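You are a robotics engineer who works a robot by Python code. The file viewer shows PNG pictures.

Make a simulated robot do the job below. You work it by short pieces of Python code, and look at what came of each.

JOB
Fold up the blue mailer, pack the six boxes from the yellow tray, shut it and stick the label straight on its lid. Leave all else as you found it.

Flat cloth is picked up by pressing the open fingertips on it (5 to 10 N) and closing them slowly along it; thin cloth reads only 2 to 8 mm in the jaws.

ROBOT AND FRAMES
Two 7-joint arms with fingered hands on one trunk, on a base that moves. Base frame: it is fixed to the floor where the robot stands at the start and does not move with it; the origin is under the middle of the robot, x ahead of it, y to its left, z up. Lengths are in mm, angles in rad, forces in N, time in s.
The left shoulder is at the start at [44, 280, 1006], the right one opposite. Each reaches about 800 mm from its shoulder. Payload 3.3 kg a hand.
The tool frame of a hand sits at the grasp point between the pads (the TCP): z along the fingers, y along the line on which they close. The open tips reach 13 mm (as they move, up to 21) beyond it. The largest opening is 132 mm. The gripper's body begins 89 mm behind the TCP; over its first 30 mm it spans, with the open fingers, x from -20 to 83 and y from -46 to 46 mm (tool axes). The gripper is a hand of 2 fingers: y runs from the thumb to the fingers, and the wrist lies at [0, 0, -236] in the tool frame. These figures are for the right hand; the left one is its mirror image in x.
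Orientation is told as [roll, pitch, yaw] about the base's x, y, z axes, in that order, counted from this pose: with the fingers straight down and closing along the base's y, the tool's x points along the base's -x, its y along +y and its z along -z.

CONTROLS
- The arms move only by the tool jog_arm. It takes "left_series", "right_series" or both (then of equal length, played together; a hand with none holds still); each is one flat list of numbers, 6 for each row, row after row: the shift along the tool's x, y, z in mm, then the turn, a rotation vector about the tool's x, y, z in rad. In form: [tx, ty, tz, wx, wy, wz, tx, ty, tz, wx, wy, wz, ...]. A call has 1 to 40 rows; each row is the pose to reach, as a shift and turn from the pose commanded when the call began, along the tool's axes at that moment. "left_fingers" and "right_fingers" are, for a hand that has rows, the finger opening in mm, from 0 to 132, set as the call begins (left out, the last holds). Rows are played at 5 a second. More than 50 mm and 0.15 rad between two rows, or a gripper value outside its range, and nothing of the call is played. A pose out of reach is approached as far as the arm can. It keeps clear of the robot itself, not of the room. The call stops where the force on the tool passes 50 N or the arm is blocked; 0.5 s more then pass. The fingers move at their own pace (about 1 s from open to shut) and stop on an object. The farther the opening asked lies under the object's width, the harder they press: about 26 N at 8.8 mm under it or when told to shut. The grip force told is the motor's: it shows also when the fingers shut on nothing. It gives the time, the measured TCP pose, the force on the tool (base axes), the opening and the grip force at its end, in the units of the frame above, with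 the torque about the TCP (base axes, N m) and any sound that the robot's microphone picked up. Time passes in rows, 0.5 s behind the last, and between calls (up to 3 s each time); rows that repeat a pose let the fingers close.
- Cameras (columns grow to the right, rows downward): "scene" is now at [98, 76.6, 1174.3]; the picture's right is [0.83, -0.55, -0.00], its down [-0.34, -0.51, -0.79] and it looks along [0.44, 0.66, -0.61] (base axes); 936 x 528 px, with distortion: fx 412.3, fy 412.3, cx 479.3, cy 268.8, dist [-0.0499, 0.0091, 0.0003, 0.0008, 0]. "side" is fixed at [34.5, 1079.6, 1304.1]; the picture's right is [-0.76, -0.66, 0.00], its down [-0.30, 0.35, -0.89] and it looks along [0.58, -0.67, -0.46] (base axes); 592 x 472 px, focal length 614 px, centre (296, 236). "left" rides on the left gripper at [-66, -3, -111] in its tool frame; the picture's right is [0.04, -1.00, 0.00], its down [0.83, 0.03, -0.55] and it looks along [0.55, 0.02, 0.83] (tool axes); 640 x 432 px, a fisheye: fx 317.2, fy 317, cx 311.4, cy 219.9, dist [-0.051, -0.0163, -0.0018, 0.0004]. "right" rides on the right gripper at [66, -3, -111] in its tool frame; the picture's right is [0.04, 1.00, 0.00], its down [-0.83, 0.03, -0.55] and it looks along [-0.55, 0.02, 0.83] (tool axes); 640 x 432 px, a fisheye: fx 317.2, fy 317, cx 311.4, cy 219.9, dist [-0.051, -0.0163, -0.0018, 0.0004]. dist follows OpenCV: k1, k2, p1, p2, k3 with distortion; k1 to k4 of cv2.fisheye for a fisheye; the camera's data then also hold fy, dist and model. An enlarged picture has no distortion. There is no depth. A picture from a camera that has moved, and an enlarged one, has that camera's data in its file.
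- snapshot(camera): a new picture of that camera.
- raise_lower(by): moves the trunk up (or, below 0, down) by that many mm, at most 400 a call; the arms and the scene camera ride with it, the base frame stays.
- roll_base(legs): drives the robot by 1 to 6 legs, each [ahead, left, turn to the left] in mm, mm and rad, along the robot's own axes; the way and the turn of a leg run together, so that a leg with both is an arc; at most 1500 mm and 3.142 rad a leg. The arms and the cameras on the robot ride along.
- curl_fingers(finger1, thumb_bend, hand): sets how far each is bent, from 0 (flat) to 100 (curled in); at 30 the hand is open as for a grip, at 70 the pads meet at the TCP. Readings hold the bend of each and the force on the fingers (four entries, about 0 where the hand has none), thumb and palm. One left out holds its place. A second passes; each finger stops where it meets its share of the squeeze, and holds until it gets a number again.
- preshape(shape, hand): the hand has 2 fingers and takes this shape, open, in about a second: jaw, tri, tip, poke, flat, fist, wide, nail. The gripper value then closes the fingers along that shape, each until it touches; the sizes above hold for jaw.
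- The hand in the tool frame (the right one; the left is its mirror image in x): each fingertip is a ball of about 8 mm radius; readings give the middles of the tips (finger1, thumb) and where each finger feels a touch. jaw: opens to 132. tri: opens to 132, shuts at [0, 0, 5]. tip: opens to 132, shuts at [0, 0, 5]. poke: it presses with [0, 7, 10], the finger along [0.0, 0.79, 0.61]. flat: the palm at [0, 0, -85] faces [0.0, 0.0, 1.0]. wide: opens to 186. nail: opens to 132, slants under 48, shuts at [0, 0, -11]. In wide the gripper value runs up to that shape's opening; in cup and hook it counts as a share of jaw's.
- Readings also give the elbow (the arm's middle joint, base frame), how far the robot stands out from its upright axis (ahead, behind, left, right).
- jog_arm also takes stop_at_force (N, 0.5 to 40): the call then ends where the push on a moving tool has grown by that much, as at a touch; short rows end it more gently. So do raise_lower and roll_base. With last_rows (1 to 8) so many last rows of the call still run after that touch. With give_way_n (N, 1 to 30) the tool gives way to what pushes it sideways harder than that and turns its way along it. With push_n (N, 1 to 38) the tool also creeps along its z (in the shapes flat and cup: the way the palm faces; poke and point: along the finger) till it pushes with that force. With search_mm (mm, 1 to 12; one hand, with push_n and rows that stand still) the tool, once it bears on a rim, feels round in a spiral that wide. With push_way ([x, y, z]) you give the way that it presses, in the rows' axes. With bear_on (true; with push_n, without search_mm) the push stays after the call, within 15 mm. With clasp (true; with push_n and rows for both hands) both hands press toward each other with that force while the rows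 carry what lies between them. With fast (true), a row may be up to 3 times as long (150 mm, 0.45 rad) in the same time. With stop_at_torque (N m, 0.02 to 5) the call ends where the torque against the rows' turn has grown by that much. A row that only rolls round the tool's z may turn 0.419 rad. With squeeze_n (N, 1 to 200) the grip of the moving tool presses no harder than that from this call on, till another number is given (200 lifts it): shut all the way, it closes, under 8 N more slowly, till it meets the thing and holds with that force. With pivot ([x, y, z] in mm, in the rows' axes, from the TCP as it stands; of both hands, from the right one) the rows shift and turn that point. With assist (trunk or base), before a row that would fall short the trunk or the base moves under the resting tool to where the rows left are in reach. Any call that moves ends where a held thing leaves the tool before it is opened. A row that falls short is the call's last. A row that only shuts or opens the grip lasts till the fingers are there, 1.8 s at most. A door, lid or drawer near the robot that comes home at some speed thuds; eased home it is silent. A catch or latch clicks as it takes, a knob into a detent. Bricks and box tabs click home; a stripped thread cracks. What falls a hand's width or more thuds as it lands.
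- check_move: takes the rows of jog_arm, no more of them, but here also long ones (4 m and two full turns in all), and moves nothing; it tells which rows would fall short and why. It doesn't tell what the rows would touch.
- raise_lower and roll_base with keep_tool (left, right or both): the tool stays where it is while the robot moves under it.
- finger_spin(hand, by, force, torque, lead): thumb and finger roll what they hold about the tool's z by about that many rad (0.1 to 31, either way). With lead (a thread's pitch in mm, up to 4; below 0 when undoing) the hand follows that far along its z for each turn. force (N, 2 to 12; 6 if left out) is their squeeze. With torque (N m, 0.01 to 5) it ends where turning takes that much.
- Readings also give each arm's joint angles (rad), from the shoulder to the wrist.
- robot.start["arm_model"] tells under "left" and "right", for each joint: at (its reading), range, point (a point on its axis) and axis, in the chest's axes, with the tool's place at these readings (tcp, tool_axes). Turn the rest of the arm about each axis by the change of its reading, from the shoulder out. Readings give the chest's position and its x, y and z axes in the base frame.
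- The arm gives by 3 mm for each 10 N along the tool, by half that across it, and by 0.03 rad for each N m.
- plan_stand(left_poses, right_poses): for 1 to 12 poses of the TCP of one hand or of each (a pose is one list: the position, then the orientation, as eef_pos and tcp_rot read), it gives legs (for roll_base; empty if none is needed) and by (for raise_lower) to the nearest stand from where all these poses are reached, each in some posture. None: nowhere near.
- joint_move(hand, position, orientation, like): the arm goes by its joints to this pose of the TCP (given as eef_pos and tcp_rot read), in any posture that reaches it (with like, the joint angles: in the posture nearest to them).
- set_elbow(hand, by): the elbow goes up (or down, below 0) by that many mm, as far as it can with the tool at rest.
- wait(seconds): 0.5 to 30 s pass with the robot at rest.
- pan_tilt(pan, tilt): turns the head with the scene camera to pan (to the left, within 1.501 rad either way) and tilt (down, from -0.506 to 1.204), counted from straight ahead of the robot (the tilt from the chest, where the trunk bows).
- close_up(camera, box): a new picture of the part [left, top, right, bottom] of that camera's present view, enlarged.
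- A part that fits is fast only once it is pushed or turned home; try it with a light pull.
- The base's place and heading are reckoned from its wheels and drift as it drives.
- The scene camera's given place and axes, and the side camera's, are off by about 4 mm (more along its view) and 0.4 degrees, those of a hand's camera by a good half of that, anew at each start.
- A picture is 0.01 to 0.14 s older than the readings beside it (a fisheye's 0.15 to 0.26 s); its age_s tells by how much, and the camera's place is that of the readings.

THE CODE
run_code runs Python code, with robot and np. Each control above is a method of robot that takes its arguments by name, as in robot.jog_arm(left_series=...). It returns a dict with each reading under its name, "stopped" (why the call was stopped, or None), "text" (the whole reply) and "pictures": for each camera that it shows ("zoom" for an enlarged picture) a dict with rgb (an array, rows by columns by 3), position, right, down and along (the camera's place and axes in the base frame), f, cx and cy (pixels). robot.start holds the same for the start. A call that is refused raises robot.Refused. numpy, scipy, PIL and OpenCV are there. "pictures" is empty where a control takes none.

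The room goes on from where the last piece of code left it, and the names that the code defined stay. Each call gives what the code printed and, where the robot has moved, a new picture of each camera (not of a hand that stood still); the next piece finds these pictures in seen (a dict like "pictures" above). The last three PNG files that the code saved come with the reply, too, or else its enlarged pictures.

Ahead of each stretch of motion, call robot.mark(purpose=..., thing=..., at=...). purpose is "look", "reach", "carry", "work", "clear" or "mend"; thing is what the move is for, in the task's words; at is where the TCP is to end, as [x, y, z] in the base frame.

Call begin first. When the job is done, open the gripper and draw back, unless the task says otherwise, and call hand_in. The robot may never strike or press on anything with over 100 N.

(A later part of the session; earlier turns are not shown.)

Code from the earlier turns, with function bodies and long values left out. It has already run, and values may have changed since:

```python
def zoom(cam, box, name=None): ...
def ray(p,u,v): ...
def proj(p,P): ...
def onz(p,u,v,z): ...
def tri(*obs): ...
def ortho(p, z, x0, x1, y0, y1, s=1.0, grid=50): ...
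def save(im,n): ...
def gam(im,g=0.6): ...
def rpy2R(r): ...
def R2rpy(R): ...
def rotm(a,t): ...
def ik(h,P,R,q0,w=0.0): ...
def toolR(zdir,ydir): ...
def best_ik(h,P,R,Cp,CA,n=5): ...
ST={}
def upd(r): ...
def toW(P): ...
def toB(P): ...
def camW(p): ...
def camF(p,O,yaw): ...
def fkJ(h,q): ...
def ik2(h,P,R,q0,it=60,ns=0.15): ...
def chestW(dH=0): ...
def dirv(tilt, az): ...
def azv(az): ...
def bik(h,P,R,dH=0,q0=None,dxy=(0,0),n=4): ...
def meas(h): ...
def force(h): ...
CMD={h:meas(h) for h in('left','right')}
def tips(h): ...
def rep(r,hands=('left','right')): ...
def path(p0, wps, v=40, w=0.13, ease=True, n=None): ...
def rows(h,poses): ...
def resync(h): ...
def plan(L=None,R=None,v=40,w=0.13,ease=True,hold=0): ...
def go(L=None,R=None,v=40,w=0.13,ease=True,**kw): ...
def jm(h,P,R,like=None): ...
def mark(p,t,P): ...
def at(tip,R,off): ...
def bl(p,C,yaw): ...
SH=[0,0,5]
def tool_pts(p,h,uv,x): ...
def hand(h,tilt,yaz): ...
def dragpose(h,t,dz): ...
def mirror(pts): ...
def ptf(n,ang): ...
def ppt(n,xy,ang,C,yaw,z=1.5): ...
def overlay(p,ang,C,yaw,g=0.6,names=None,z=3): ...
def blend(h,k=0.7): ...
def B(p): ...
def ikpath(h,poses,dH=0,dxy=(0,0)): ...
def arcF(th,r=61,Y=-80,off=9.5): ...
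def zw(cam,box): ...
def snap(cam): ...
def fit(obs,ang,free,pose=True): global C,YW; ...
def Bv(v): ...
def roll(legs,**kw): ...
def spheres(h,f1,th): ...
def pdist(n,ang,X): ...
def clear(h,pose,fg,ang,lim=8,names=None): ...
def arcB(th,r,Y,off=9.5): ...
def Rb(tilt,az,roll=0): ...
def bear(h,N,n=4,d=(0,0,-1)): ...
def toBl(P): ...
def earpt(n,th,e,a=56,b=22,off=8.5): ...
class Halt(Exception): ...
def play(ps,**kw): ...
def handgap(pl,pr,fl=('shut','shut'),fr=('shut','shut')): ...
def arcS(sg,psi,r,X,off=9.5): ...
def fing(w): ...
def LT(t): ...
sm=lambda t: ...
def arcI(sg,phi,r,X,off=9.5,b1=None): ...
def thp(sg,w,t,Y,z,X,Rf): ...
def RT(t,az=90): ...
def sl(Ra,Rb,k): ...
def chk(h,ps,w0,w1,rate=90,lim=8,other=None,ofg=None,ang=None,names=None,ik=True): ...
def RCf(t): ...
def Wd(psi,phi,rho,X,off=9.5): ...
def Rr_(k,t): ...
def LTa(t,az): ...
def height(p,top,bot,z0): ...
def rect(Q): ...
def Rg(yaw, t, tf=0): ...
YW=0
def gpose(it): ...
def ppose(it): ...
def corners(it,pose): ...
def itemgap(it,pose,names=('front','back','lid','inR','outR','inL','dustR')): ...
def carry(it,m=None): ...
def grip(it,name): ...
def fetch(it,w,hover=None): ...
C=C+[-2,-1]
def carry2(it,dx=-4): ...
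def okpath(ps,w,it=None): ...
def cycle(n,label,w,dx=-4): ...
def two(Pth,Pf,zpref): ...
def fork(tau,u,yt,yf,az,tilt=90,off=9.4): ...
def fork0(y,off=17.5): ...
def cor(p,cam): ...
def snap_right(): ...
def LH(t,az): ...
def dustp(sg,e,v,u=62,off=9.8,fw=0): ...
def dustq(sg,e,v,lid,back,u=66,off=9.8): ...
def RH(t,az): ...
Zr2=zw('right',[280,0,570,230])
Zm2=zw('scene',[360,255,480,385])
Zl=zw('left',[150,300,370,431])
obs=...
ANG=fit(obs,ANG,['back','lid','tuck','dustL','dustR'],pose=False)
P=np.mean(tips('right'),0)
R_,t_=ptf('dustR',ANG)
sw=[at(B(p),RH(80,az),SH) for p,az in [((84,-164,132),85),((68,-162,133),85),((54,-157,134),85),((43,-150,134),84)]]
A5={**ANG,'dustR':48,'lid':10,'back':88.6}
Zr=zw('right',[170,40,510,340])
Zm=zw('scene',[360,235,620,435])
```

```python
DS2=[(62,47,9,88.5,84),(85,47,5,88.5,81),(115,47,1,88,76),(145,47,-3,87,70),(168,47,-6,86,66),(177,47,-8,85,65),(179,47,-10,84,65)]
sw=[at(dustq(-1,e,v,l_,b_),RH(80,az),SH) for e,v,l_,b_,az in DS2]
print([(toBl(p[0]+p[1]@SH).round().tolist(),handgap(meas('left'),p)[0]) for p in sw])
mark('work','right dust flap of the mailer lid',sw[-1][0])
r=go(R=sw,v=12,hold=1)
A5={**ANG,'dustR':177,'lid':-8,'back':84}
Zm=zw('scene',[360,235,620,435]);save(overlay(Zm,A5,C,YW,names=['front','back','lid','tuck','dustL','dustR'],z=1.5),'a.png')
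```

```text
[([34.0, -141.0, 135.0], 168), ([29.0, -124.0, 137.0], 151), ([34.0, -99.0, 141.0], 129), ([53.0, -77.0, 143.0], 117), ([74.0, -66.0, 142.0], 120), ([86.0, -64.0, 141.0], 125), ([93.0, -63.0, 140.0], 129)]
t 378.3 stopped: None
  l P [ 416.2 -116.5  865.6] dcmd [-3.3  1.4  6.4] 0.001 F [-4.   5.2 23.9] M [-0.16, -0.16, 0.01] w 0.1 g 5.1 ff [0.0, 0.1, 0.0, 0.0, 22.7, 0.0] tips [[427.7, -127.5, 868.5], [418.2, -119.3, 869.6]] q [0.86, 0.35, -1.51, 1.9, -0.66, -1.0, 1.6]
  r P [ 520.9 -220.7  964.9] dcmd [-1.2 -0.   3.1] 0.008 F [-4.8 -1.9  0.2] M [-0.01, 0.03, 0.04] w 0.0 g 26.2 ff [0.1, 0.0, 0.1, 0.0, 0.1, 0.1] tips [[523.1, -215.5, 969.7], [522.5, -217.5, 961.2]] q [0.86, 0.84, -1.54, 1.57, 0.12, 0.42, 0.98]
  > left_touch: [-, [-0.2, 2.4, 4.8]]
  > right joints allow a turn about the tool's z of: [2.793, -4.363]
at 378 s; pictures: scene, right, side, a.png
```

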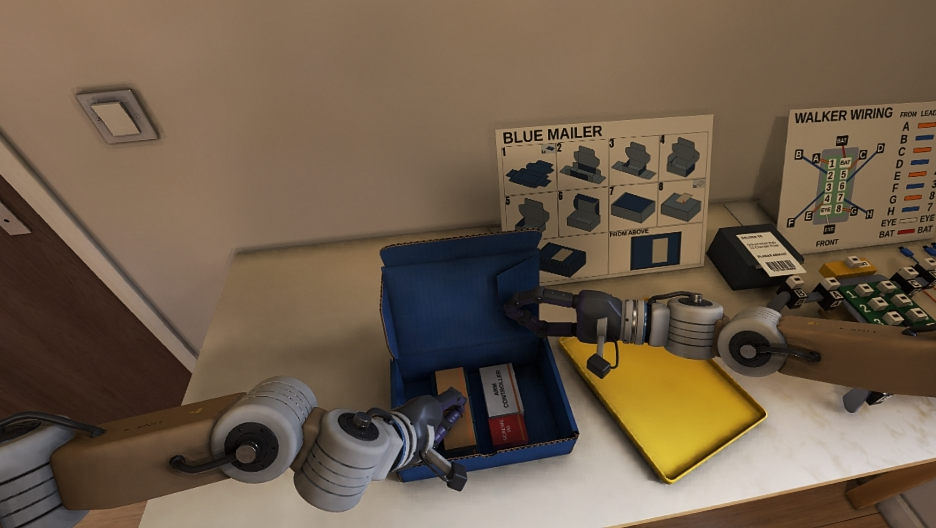

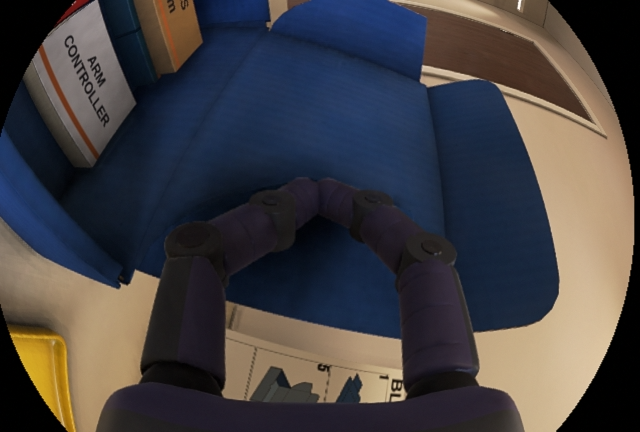

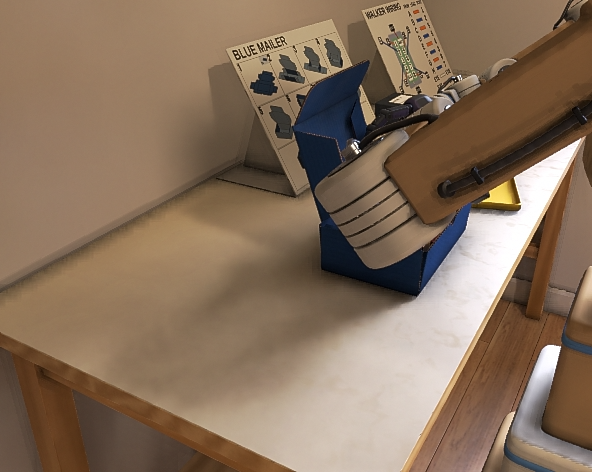

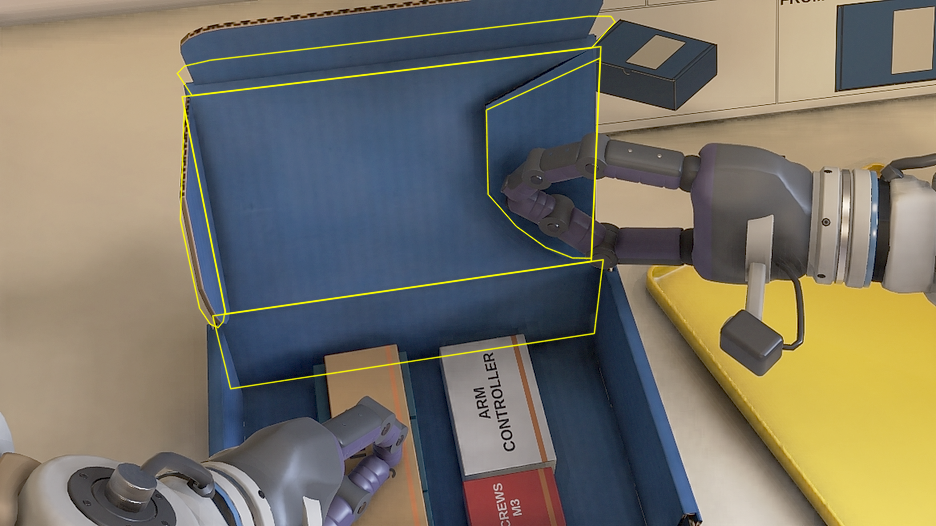

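```python
ANG.update(back=84,lid=0,dustR=89,dustL=87,tuck=46)
WR_=110.;DR=WR_/2+8.3
def lidA(th,tau=46,back=89): return {**ANG,'back':back,'lid':180-th-back,'tuck':tau}
def forkR(th,u,yf,tx,tz,back=89,off=9.6,az=92):
    A=lidA(th,back=back);Pf=ppt('lid',(149.5+u,yf),A,C,YW,z=1.5-off);f=toBl(Pf)
    dy=np.sqrt(max(0,(2*DR)**2-(f[0]-tx)**2-(f[2]-tz)**2))
    return two(B([tx,yf-dy,tz]),Pf,dirv(52,az+YW))
LF=[(96,138,-28,130,116,84,20,98),(91,138,-28,118,117,88,9.6,98),(80,137,-26,106,119,89,9.6,96),(68,131,-24,96,112,89,9.6,94),(58,121,-22,92,100,89,9.6,92),(50,112,-20,90,86,89,9.6,92),(40,102,-18,90,72,89,9.6,92),(30,97,-16,88.5,63,89,9.6,92),(20,101,-16,88.5,62,89,9.6,92),(10,106,-16,88.5,62,89,9.6,92),(0,112,-16,88.5,62,89,9.6,92)]
q=ST['right_joint angles'];PLh=meas('left')
for x in LF:
    p=forkR(*x);b=bik('right',*p,q0=q);q=b[1]
    print(x[0],toBl(p[0]+p[1]@[0,-DR,5]).round(),p[1][:,2].round(2),clear('right',p,(fing(WR_),fing(WR_)),lidA(x[0],back=x[5]),8),q.round(1),'m%.2f'%b[3],handgap(PLh,p,('shut','shut'),(fing(WR_),fing(WR_)))[0])
p0=forkR(*LF[0])
w1=[at(B([55,-78,143]),RH(80,68),SH),at(B([28,-102,142]),RH(78,70),SH),at(B([16,-140,146]),RH(74,76),SH),at(B([45,-180,158]),RH(68,86),SH)]
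p1=path(CMD['right'],w1,26);chk('right',p1[4:],0,0,lim=10)
w2=[(B([105,-185,168]),sl(w1[-1][1],p0[1],0.7)),(p0[0]+Bv([14,-50,2]),p0[1]),(p0[0],p0[1],22)]
p2=path(p1[-1],w2,36);chk('right',p2,0,WR_,lim=12)
```

```text
96 [ 130. -113.  116.] [-0.1  0.7 -0.7] {} [ 1.6  0.4 -2.   0.9 -0.7  0.9  0.8] m0.59 161
91 [ 118. -108.  117.] [-0.1  0.8 -0.7] {'f1_1/lid': (1, 'o'), 'f1_2/lid': (0, 'o'), 'f1_1/tuck': (1, 'o'), 'f1_2/tuck': (2, 'o')} [ 1.5  0.5 -1.9  1.1 -0.7  0.8  0.7] m0.67 145
80 [ 106. -103.  119.] [-0.1  0.8 -0.7] {'f1_1/lid': (3, 'o'), 'f1_2/lid': (0, 'o'), 'f1_1/tuck': (3, 'o'), 'f1_2/tuck': (4, 'o')} [ 1.5  0.6 -1.8  1.3 -0.7  0.7  0.6] m0.75 126
68 [ 96. -95. 112.] [-0.1  0.8 -0.7] {'f1_1/lid': (5, 'o'), 'f1_2/lid': (0, 'o'), 'f1_1/tuck': (7, 'o')} [ 1.5  0.6 -1.8  1.5 -0.7  0.6  0.5] m0.80 104
58 [ 92. -89. 100.] [-0.   0.8 -0.6] {'f1_1/lid': (7, 'o'), 'f1_2/lid': (0, 'o')} [ 1.4  0.7 -1.7  1.5 -0.6  0.5  0.3] m0.84 84
50 [ 90. -82.  86.] [-0.   0.8 -0.6] {'th_2/back': (7, 'o'), 'f1_2/lid': (0, 'o'), 'th_2/lid': (7, 'o')} [ 1.3  0.7 -1.7  1.5 -0.6  0.5  0.2] m0.85 70
40 [ 90. -76.  72.] [-0.   0.8 -0.6] {'th_1/back': (7, 'o'), 'th_2/back': (2, 'o'), 'f1_2/lid': (0, 'o'), 'th_1/lid': (7, 'o'), 'th_2/lid': (2, 'o')} [ 1.3  0.7 -1.7  1.5 -0.6  0.4  0.1] m0.86 54
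30 [ 88. -75.  63.] [-0.   0.8 -0.7] {'th_1/back': (-1, 'o'), 'th_2/back': (0, 'o'), 'f1_2/lid': (0, 'o'), 'th_1/lid': (-1, 'o'), 'th_2/lid': (0, 'o'), 'th_1/dustR': (8, 'i')} [ 1.3  0.7 -1.7  1.5 -0.6  0.4  0.1] m0.86 42
20 [ 88. -67.  62.] [ 0.   0.8 -0.7] {'th_1/back': (-2, 'o'), 'th_2/back': (-1, 'o'), 'f1_2/lid': (0, 'o'), 'th_1/lid': (-2, 'o'), 'th_2/lid': (-1, 'o')} [ 1.2  0.7 -1.7  1.5 -0.6  0.3 -0.1] m0.88 36
10 [ 88. -57.  62.] [ 0.   0.8 -0.7] {'th_1/back': (-3, 'o'), 'th_2/back': (-1, 'o'), 'f1_2/lid': (0, 'o'), 'th_1/lid': (-3, 'o'), 'th_2/lid': (-1, 'o')} [ 1.2  0.7 -1.7  1.6 -0.6  0.3 -0.3] m0.90 35
0 [ 89. -41.  62.] [ 0.   0.8 -0.6] {'th_1/back': (-3, 'o'), 'th_2/back': (-1, 'o'), 'f1_2/lid': (0, 'o'), 'th_1/lid': (-3, 'o'), 'th_2/lid': (-1, 'i')} [ 1.1  0.7 -1.7  1.6 -0.5  0.3 -0.5] m0.92 39
0 [  19. -124.  144.] w0 {'f1_2/dustR': (2, 'o'), 'th_2/dustR': (5, 'o')}  e0 m0.80
1 [  15. -146.  148.] w0 {}  e0 m0.83
2 [  22. -165.  152.] w0 {}  e0 m0.94
3 [  37. -179.  157.] w0 {}  e0 m0.97
4 [  45. -185.  160.] w0 {}  e0 m0.92
[ 1.2  1.  -1.6  1.4 -0.6  0.9  0.7]
0 [  55. -185.  162.] w27 {}  e0 m0.83
1 [  75. -185.  165.] w54 {}  e0 m0.77
2 [  98. -185.  168.] w81 {}  e0 m0.63
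3 [ 118. -175.  168.] w108 {}  e0 m0.52
4 [ 136. -140.  168.] w110 {}  e0 m0.46
5 [ 139. -114.  168.] w110 {}  e0 m0.46
6 [137. -93. 167.] w110 {}  e0 m0.50
7 [130. -80. 166.] w110 {}  e0 m0.56
8 [125. -74. 166.] w110 {'f1_1/lid': (10, 'o'), 'f1_2/lid': (11, 'o'), 'f1_1/tuck': (10, 'o'), 'f1_2/tuck': (11, 'o')}  e0 m0.59
[ 1.6  0.4 -2.   0.9 -0.7  0.9  0.8]
at 378 s; pictures: none, as the robot has not moved
```

```python
p0=forkR(98,138,-28,134,116,84,20,98)
mark('reach','lid of the mailer',p0[0])
play({'right':path(CMD['right'],w1,26)},quiet=True)
w2=[(B([105,-185,168]),sl(w1[-1][1],p0[1],0.7)),(p0[0]+Bv([10,-50,2]),p0[1]),(p0[0],p0[1],22)]
r=play({'right':path(CMD['right'],w2,36)},rf=WR_)
Zm=zw('scene',[360,215,620,415]);save(overlay(Zm,ANG,C,YW,names=['front','back','lid','tuck','dustL','dustR'],z=1.5),'a.png')
Zl=zw('left',[20,30,200,200]);save(overlay(Zl,ANG,C,YW,names=['dustR','brR','lid'],z=1.5),'c.png')
```

```text
t 384.3 stopped: None
  l P [ 416.5 -116.8  865.4] dcmd [-2.6  2.6  6.8] 0.006 F [-4.6  4.  24.9] M [-0.13, -0.16, 0.04] w 0.1 g 4.8 ff [0.0, 0.0, 0.1, 0.0, 21.6, 0.0] tips [[428.0, -127.8, 868.3], [419.6, -119.7, 870.0]] q [0.85, 0.35, -1.51, 1.91, -0.64, -1.0, 1.59]
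  r P [ 560.6 -228.2  985. ] dcmd [-0.5 -0.8 -1.2] 0.005 F [-0.1  0.4 -0.5] M [-0.02, 0.02, 0.03] w 109.9 g 0.1 ff [0.0, 0.0, 0.0, 0.1, 0.0, 0.0] tips [[554.7, -181.5, 1027.0], [564.8, -268.2, 935.2]] q [1.57, 0.37, -1.98, 0.92, -0.7, 0.93, 0.76]
  > left_touch: [-, [-0.1, 3.4, 5.0]]
  > right joints allow a turn about the tool's z of: [2.793, -4.363]
at 384 s; pictures: scene, right, side, a.png, c.png
```

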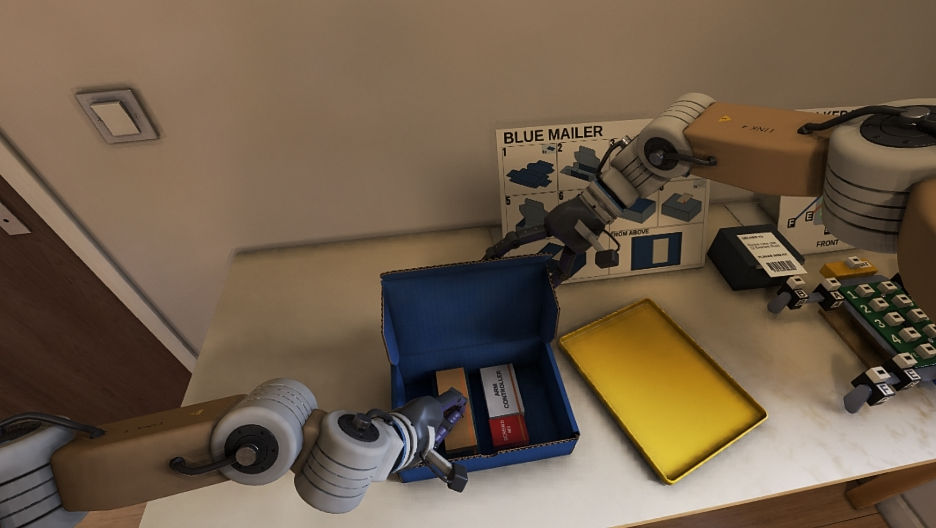

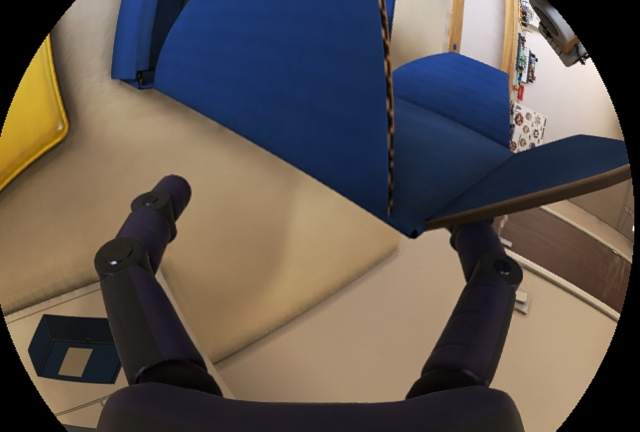

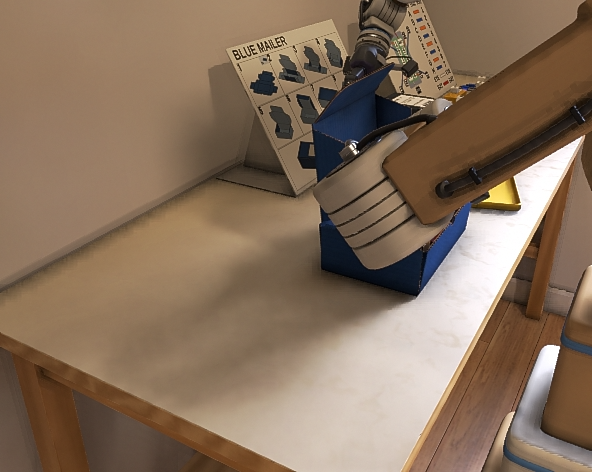

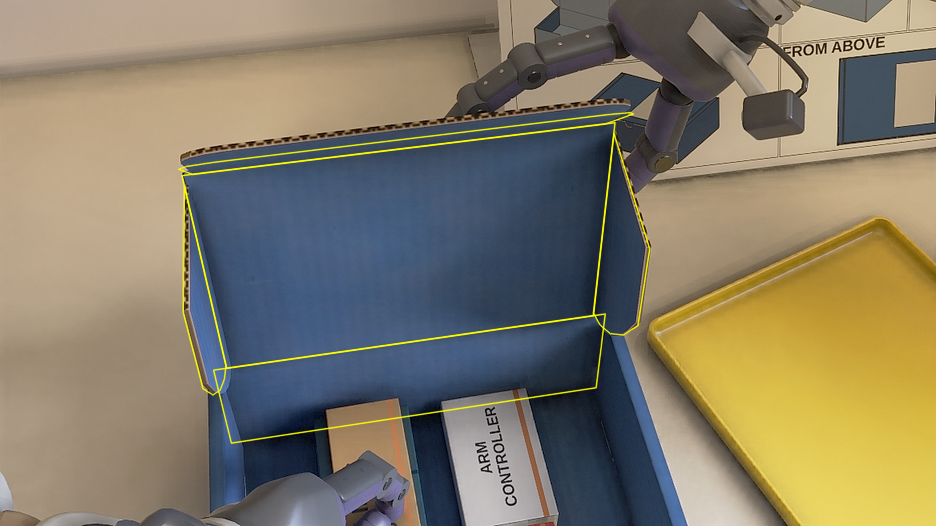

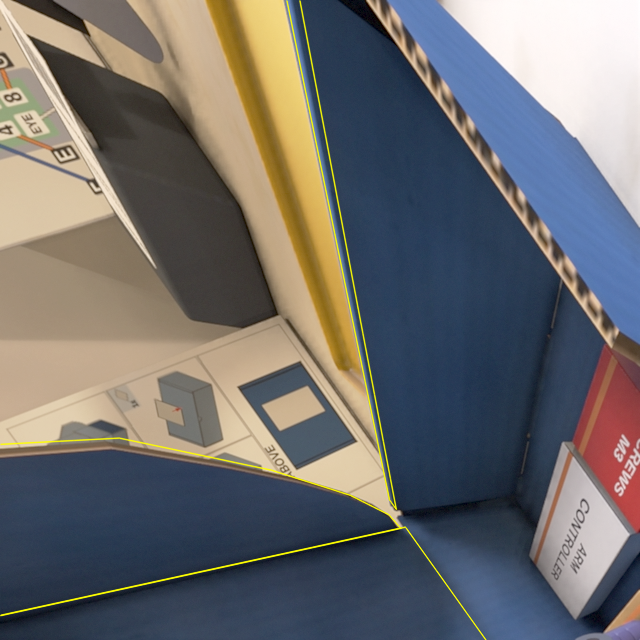

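```python
wp=[forkR(*x) for x in LF[1:4]]
mark('work','lid of the mailer',wp[-1][0])
r=go(R=wp,v=13)
A5=lidA(68)
Zm=zw('scene',[360,245,620,465]);save(overlay(Zm,A5,C,YW,names=['front','back','lid','tuck','dustL','dustR'],z=1.5),'a.png')
Zl=zw('left',[40,30,340,430]);save(gam(Zl['rgb'],0.6),'c.png')
```

```text
t 386.2 stopped: None
  l P [ 416.6 -117.   865.3] dcmd [-2.2  1.9  6.3] 0.000 F [-6.   4.7 25.8] M [-0.17, -0.16, 0.01] w 0.1 g 5.2 ff [0.1, 0.1, 0.1, 0.0, 21.1, 0.0] tips [[428.0, -128.0, 868.2], [419.7, -119.9, 869.9]] q [0.85, 0.35, -1.52, 1.9, -0.62, -1.0, 1.58]
  r P [ 498.5 -216.7  981.3] dcmd [-0.2  0.3  1.5] 0.001 F [ 1.5 -0.6  1.9] M [0.1, 0.11, -0.08] w 111.9 g 0.0 ff [2.1, 0.0, 0.0, 0.0, 0.0, 0.0] tips [[468.5, -178.0, 1022.0], [527.3, -248.4, 933.8]] q [1.55, 0.66, -1.94, 1.5, -0.49, 0.58, 0.55]
  > left_touch: [-, [0.2, 2.7, 4.6]]
  > right_touch: [[5.3, 68.3, 12.3], -]
  > right joints allow a turn about the tool's z of: [2.793, -3.84]
at 386 s; pictures: scene, right, side, a.png, c.png
```

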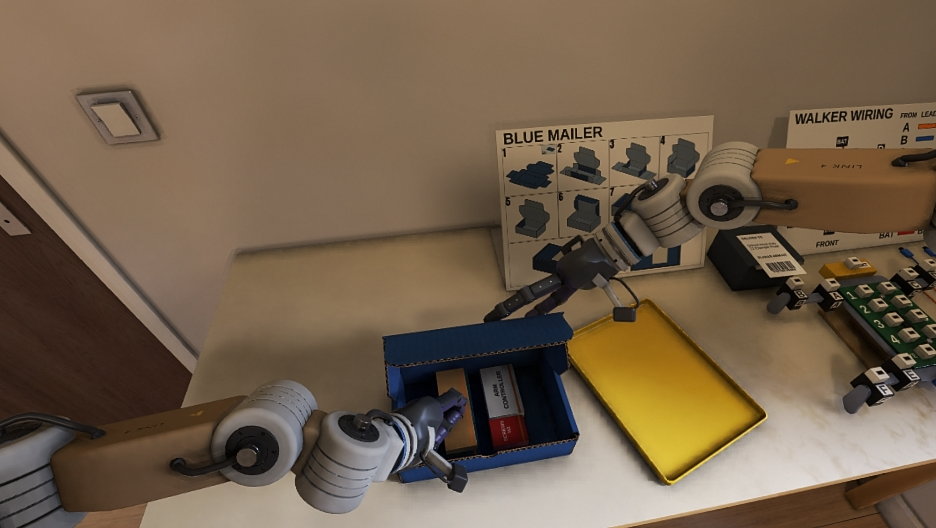

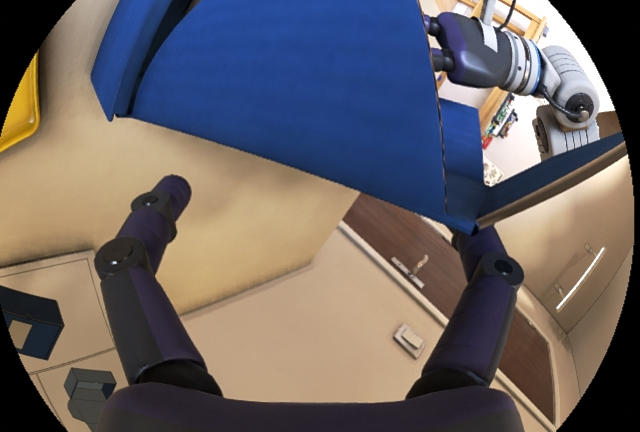

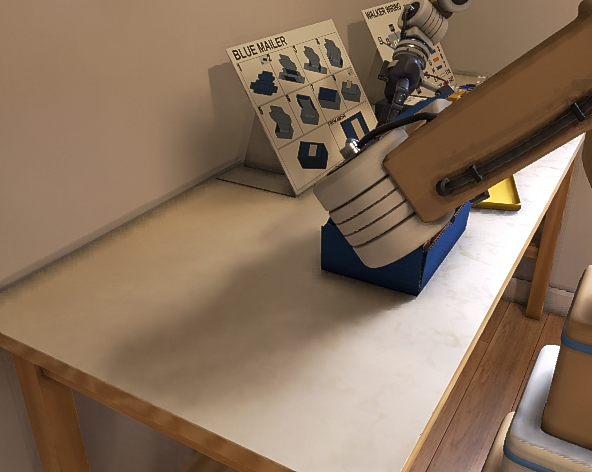

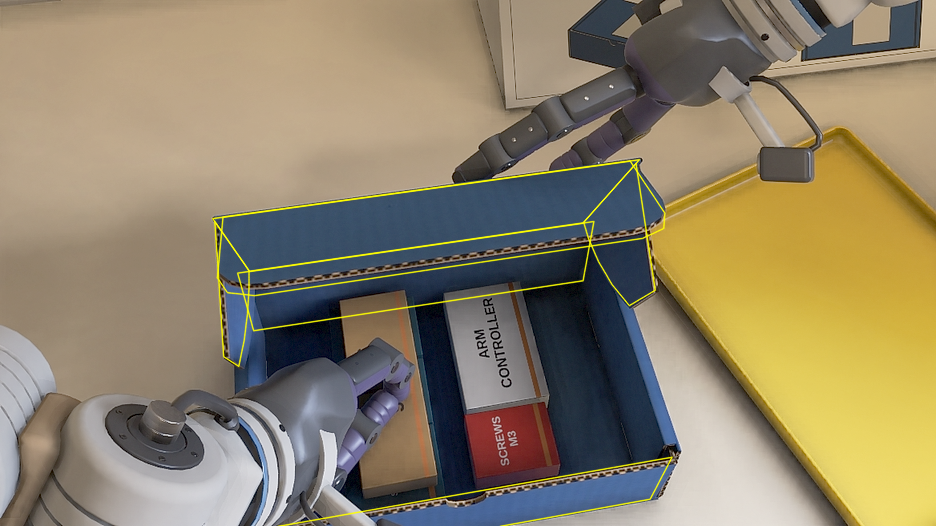

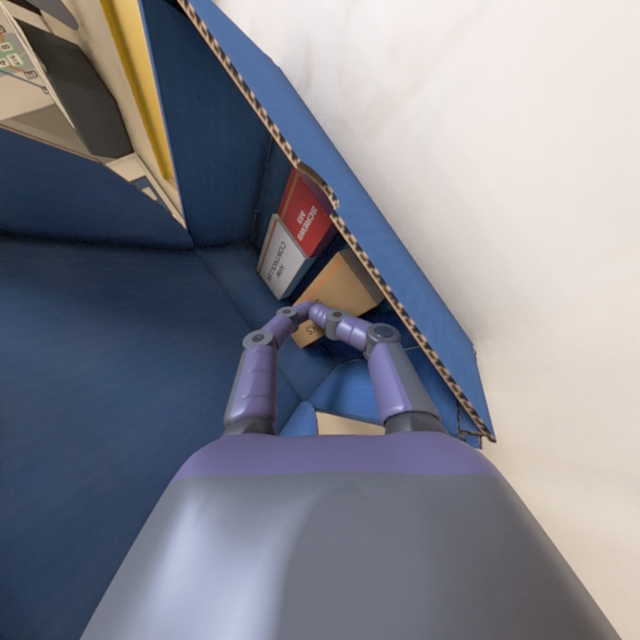

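```python
RI=LH(45,-78);YI=-58
def tuckp(th,tau,a,off=9.6,back=89.5): return ppt('tuck',(300+a,YI),lidA(th,tau,back),C,YW,z=1.5-off)
IN=[(30,46,50,22),(30,46,50,11.5),(30,60,47.5,11),(30,75,44.5,10.5),(30,90,42,10),(30,106,39,9.6),(25,106,39,9.6),(21,105,39,9.6)]
q=ST['left_joint angles']
for th,tau,a,off in IN:
    p=at(tuckp(th,tau,a,off),RI,SH);b=bik('left',*p,q0=q);q=b[1];pr_=forkR(th,97+(30-th)*0.4,-16,89.5,62.5)
    print(th,tau,toBl(p[0]+p[1]@SH).round(),'tip',toBl(ppt('tuck',(367,0),lidA(th,tau,89.5),C,YW)).round(),clear('left',p,('shut','shut'),lidA(th,tau,89.5),7),q.round(1),'m%.2f'%b[3],b[4][5].round(),handgap(p,pr_,('shut','shut'),(fing(WR_),fing(WR_)))[0])
PL,RL_=meas('left');PW=B([-142,YI+8,178])
wL=[(PL+[-1,1,4],RL_,5),(PL+Bv([-8,6,26]),RL_,14),at(B([-55,42,105]),LH(40,-55),SH),at(B([-125,15,128]),LH(43,-72),SH),at(PW,RI,SH)]
pL=path(CMD['left'],wL,34);chk('left',pL,0,0,lim=10,ang=lidA(66))
print(robot.check_move(left_series=rows('left',pL))['text'])
```

```text
30 46 [-107.  -58.  157.] tip [-117.    0.  131.] {} [ 1.2  0.2 -1.6  2.1 -0.8 -0.7  1.8] m0.40 [ 286.  -49. 1148.] 90
30 46 [-104.  -58.  147.] tip [-117.    0.  131.] {'f1_2/tuck': (6, 'o'), 'th_1/tuck': (3, 'o'), 'th_2/tuck': (-1, 'o')} [ 1.3  0.2 -1.7  2.1 -0.8 -0.7  1.7] m0.43 [ 289.  -49. 1138.] 87
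30 60 [-99. -58. 135.] tip [-111.    0.  116.] {'f1_2/tuck': (5, 'o'), 'th_1/tuck': (4, 'o'), 'th_2/tuck': (-1, 'o')} [ 1.2  0.2 -1.7  2.1 -0.7 -0.6  1.6] m0.46 [ 293.  -48. 1127.] 82
30 75 [-92. -58. 125.] tip [-100.   -0.  102.] {'f1_2/tuck': (3, 'o'), 'th_1/tuck': (4, 'o'), 'th_2/tuck': (-1, 'o')} [ 1.2  0.2 -1.7  2.  -0.7 -0.6  1.6] m0.50 [ 301.  -48. 1117.] 75
30 90 [-82. -58. 118.] tip [-86.   0.  91.] {'f1_2/tuck': (2, 'o'), 'th_1/tuck': (4, 'o'), 'th_2/tuck': (0, 'o')} [ 1.1  0.2 -1.6  2.  -0.7 -0.6  1.5] m0.55 [ 310.  -48. 1110.] 66
30 106 [-71. -58. 114.] tip [-69.  -0.  84.] {'f1_1/tuck': (6, 'o'), 'f1_2/tuck': (1, 'o'), 'th_1/tuck': (4, 'o'), 'th_2/tuck': (0, 'o')} [ 1.1  0.2 -1.6  1.9 -0.7 -0.6  1.5] m0.59 [ 321.  -48. 1105.] 55
25 106 [-74. -58. 101.] tip [-69.   0.  71.] {'f1_1/lid': (5, 'i'), 'f1_1/tuck': (3, 'o'), 'f1_2/tuck': (0, 'o'), 'th_1/tuck': (4, 'o'), 'th_2/tuck': (1, 'o')} [ 1.1  0.2 -1.6  1.9 -0.6 -0.6  1.4] m0.61 [ 318.  -48. 1092.] 51
21 105 [-76. -58.  90.] tip [-70.  -0.  61.] {'th_1/front': (6, 'o'), 'th_2/front': (4, 'i'), 'f1_1/lid': (3, 'i'), 'f1_1/tuck': (2, 'o'), 'f1_2/tuck': (0, 'o'), 'th_1/tuck': (4, 'o'), 'th_2/tuck': (1, 'o')} [ 1.   0.2 -1.6  1.9 -0.6 -0.6  1.3] m0.63 [ 316.  -48. 1082.] 48
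0 [-11.  36.  38.] w0 {'th_0/front': (2, 'i'), 'body/front': (8, 'i'), 'th_0/brL': (10, 'o'), 'body/brL': (10, 'o'), 'th_0/inL': (10, 'o'), 'body/inL': (10, 'o'), 'flange/dustL': (5, 'i'), 'pcb/dustL': (6, 'i')}  e0 m0.64
1 [-11.  37.  40.] w0 {'th_0/front': (2, 'i'), 'th_0/brL': (10, 'o'), 'th_0/inL': (10, 'o'), 'flange/dustL': (5, 'i'), 'pcb/dustL': (6, 'o')}  e0 m0.63
2 [-13.  38.  46.] w0 {'th_0/front': (4, 'i'), 'flange/dustL': (6, 'i'), 'pcb/dustL': (5, 'o')}  e0 m0.61
3 [-15.  41.  53.] w0 {'th_0/front': (5, 'i'), 'flange/dustL': (9, 'i'), 'pcb/dustL': (5, 'o')}  e0 m0.58
4 [-19.  44.  66.] w0 {'th_0/front': (7, 'i'), 'pcb/dustL': (8, 'o')}  e0 m0.53
5 [-33.  44.  87.] w0 {}  e0 m0.44
6 [-58.  45. 109.] w0 {}  e0 m0.31
7 [-89.  39. 119.] w0 {}  e0 m0.23
8 [-118.   25.  127.] w0 {}  e0 m0.18
9 [-131.    9.  139.] w0 {}  e0 m0.18
10 [-139.  -13.  156.] w0 {}  e0 m0.19
11 [-142.  -36.  173.] w0 {}  e0 m0.22
12 [-143.  -47.  182.] w0 {}  e0 m0.24
[ 1.5  0.1 -1.8  2.3 -0.8 -0.7  2.1]
every row is in reach
left fingertips at the last pose, as now bent (base frame): [[357.0, 225.0, 1004.0], [352.0, 236.0, 1004.0]]
at 386 s; pictures: scene, side
```

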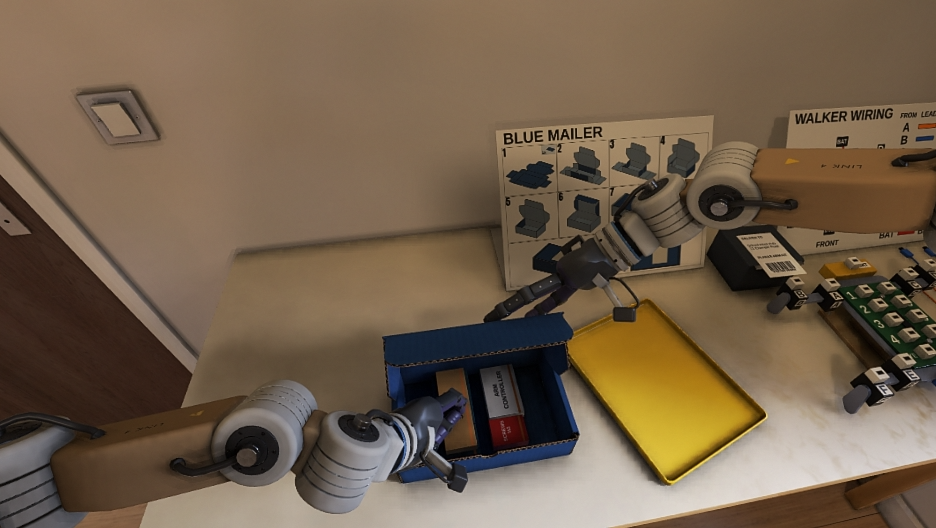

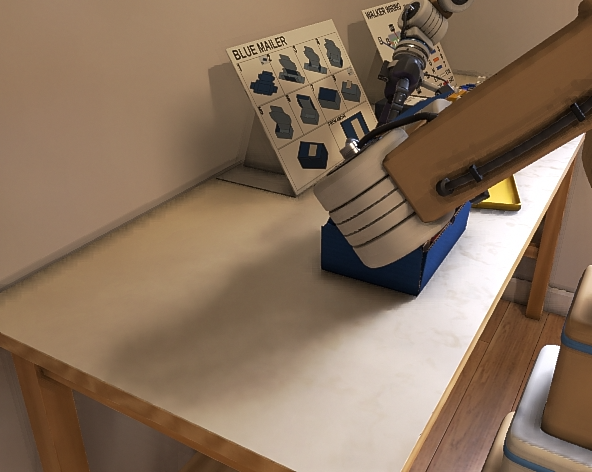

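```python
wL=[(PL+[-1,1,4],RL_,5),(PL+Bv([-6,4,28]),RL_,14),at(B([-52,40,108]),LH(40,-55),SH),at(B([-125,15,130]),LH(43,-72),SH),at(PW,RI,SH)]
mark('reach','tuck flap of the mailer lid',at(PW,RI,SH)[0])
r=go(L=wL,v=34)
wp=[forkR(*x) for x in LF[4:6]]
mark('work','lid of the mailer',wp[-1][0])
r=go(R=wp,v=10,stop_at_force=5)
A5=lidA(50)
Zm=zw('scene',[360,275,620,495]);save(overlay(Zm,A5,C,YW,names=['front','back','lid','tuck','dustL','dustR'],z=1.5),'a.png')
```

```text
t 389.2 stopped: None
  l P [ 289.1 -204.2  998.3] dcmd [ 0.6 -0.2 -4.2] 0.022 F [-0.3 -0.  -0.3] M [0.02, -0.0, 0.03] w 0.1 g 24.1 ff [0.1, 0.0, 0.0, 0.1, 0.0, 0.0] tips [[291.8, -216.2, 1000.0], [289.5, -205.9, 997.8]] q [1.19, 0.09, -1.46, 2.25, -1.19, -0.74, 2.07]
  r P [ 500.4 -219.7  979.9] dcmd [ 1.7 -2.7  0.1] 0.001 F [1.6 0.1 1.2] M [0.06, 0.1, -0.04] w 110.8 g 0.1 ff [1.9, 0.1, 0.0, 0.0, 0.1, 0.0] tips [[471.2, -180.8, 1019.5], [529.2, -251.4, 932.3]] q [1.56, 0.66, -1.94, 1.51, -0.49, 0.57, 0.56]
  > right_touch: [[5.5, 66.2, 11.1], -]
  > left joints allow a turn about the tool's z of: [5.061, -0.873]
t 391.2 stopped: None
  l P [ 289.2 -204.1  998.3] dcmd [ 0.3  0.  -1.3] 0.011 F [-0.5  0.3 -0.1] M [-0.02, -0.03, -0.01] w 0.1 g 25.8 ff [0.0, 0.0, 0.0, 0.0, 0.1, 0.1] tips [[292.0, -216.1, 1000.0], [290.0, -206.4, 999.3]] q [1.18, 0.09, -1.45, 2.25, -1.19, -0.74, 2.06]
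  r P [ 481.3 -207.6  951.7] dcmd [-1.9  0.9  1.6] 0.007 F [1.3 0.7 1.8] M [0.05, 0.12, -0.07] w 109.3 g 0.1 ff [2.5, 0.1, 0.1, 0.1, 0.1, 0.0] tips [[443.3, -173.7, 988.3], [519.3, -234.0, 907.4]] q [1.48, 0.67, -1.97, 1.55, -0.39, 0.5, 0.37]
  > right_touch: [[5.1, 67.7, 12.1], -]
  > right joints allow a turn about the tool's z of: [2.967, -3.665]
at 391 s; pictures: scene, right, left, side, a.png
```

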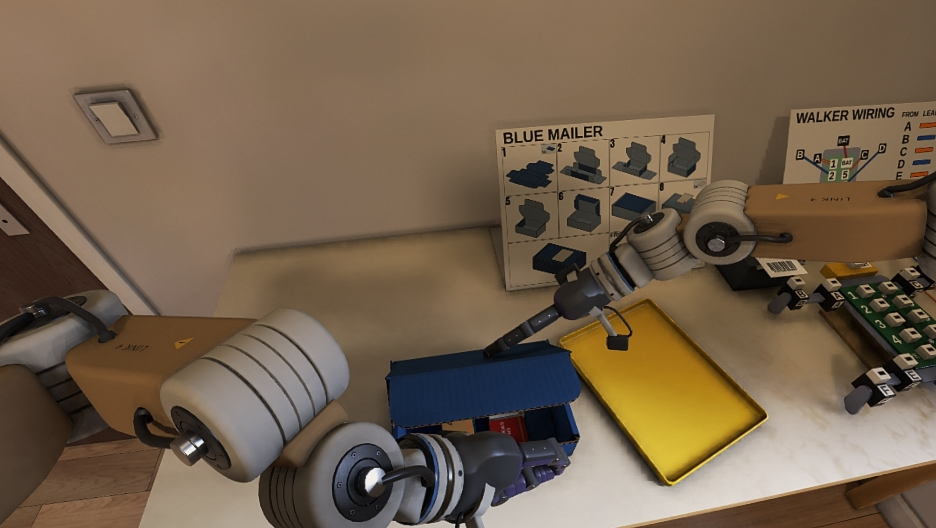

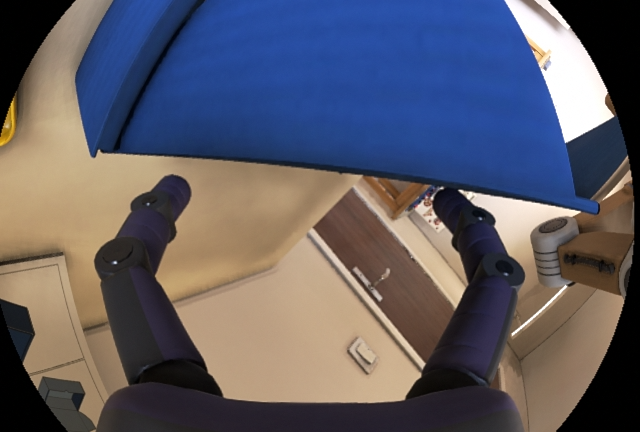

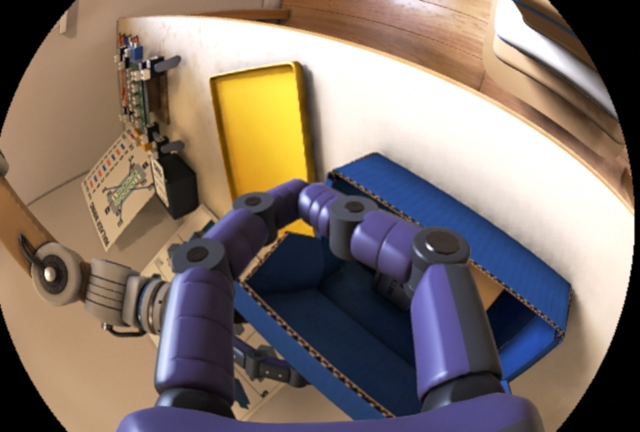

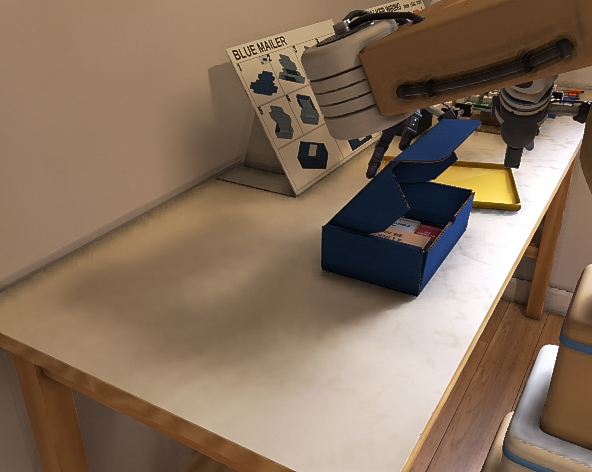

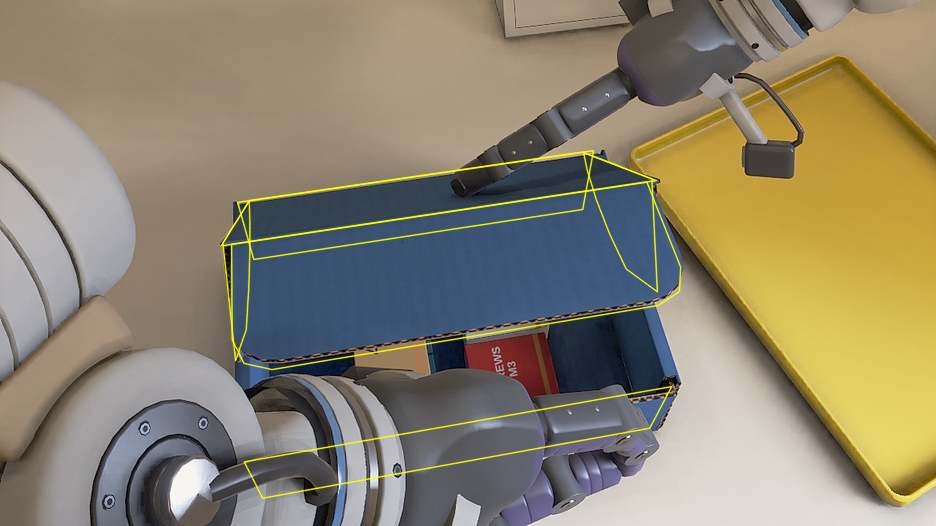

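```python
Zs_=zw('side',[310,140,450,270]);save(gam(Zs_['rgb'],0.5),'a.png')
Zr=zw('right',[60,0,260,170]);save(gam(Zr['rgb'],0.7),'b.png')
Zl=zw('left',[470,300,590,420]);save(gam(Zl['rgb'],0.5),'c.png')
```

```text
at 391 s; pictures: a.png, b.png, c.png
```

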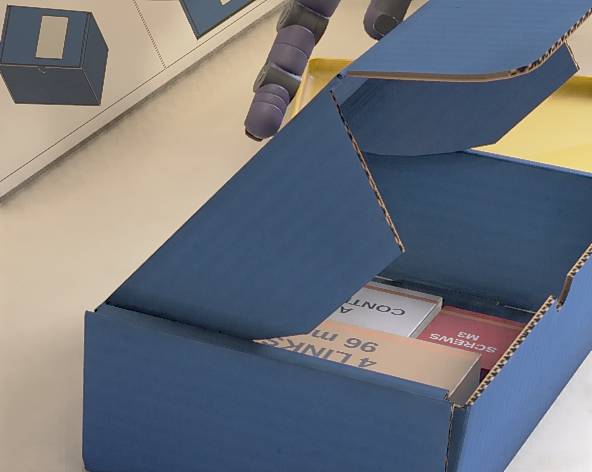

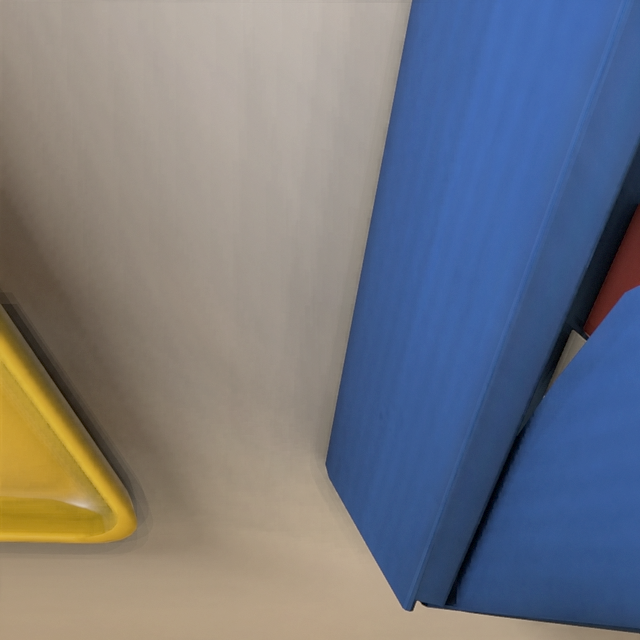

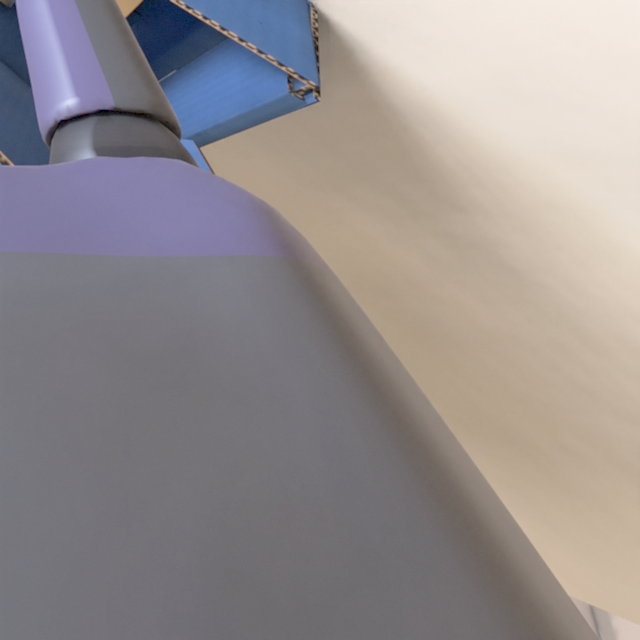

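```python
wp=[forkR(40,102,-18,91,72),forkR(30,97,-16,89.5,63)]
mark('work','lid of the mailer',wp[-1][0])
r=go(R=wp,v=9,stop_at_force=5)
print([toBl(t).round(1) for t in tips('right')])
A5=lidA(30)
Zs_=zw('side',[310,160,490,305]);save(overlay(Zs_,A5,C,YW,names=['front','back','lid','tuck','dustL','outL'],z=1.5),'a.png')
Zl=zw('left',[240,130,500,390]);save(overlay(Zl,A5,C,YW,names=['front','lid','tuck','dustR'],z=1.5),'c.png')
Zm=zw('scene',[370,320,610,490]);save(overlay(Zm,A5,C,YW,names=['front','back','lid','tuck'],z=1.5),'b.png')
```

```text
t 393.0 stopped: None
  l P [ 289.1 -204.2  998.2] dcmd [-0.1 -0.1 -0.1] 0.000 F [-0.1 -0.3  0.1] M [0.02, -0.01, 0.02] w 0.1 g 26.1 ff [0.0, 0.0, 0.1, 0.0, 0.0, 0.0] tips [[291.8, -216.2, 999.9], [289.9, -206.5, 999.2]] q [1.18, 0.09, -1.45, 2.25, -1.19, -0.74, 2.06]
  r P [ 475.5 -200.6  920.8] dcmd [ 0.   1.7 -0.3] 0.006 F [-0.5 -1.1  2.7] M [0.08, 0.18, -0.01] w 111.5 g 0.1 ff [2.4, 0.0, 0.0, 0.0, 0.0, 0.0] tips [[430.5, -169.2, 951.2], [520.9, -224.6, 882.6]] q [1.42, 0.64, -2.0, 1.55, -0.33, 0.42, 0.21]
  > right_touch: [[4.9, 67.4, 12.9], -]
  > right joints allow a turn about the tool's z of: [3.142, -3.491]
[array([ -0.1, -14.4, 130.2]), array([ 89.2, -71.5,  61.6])]
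at 393 s; pictures: scene, right, side, a.png, c.png, b.png
```

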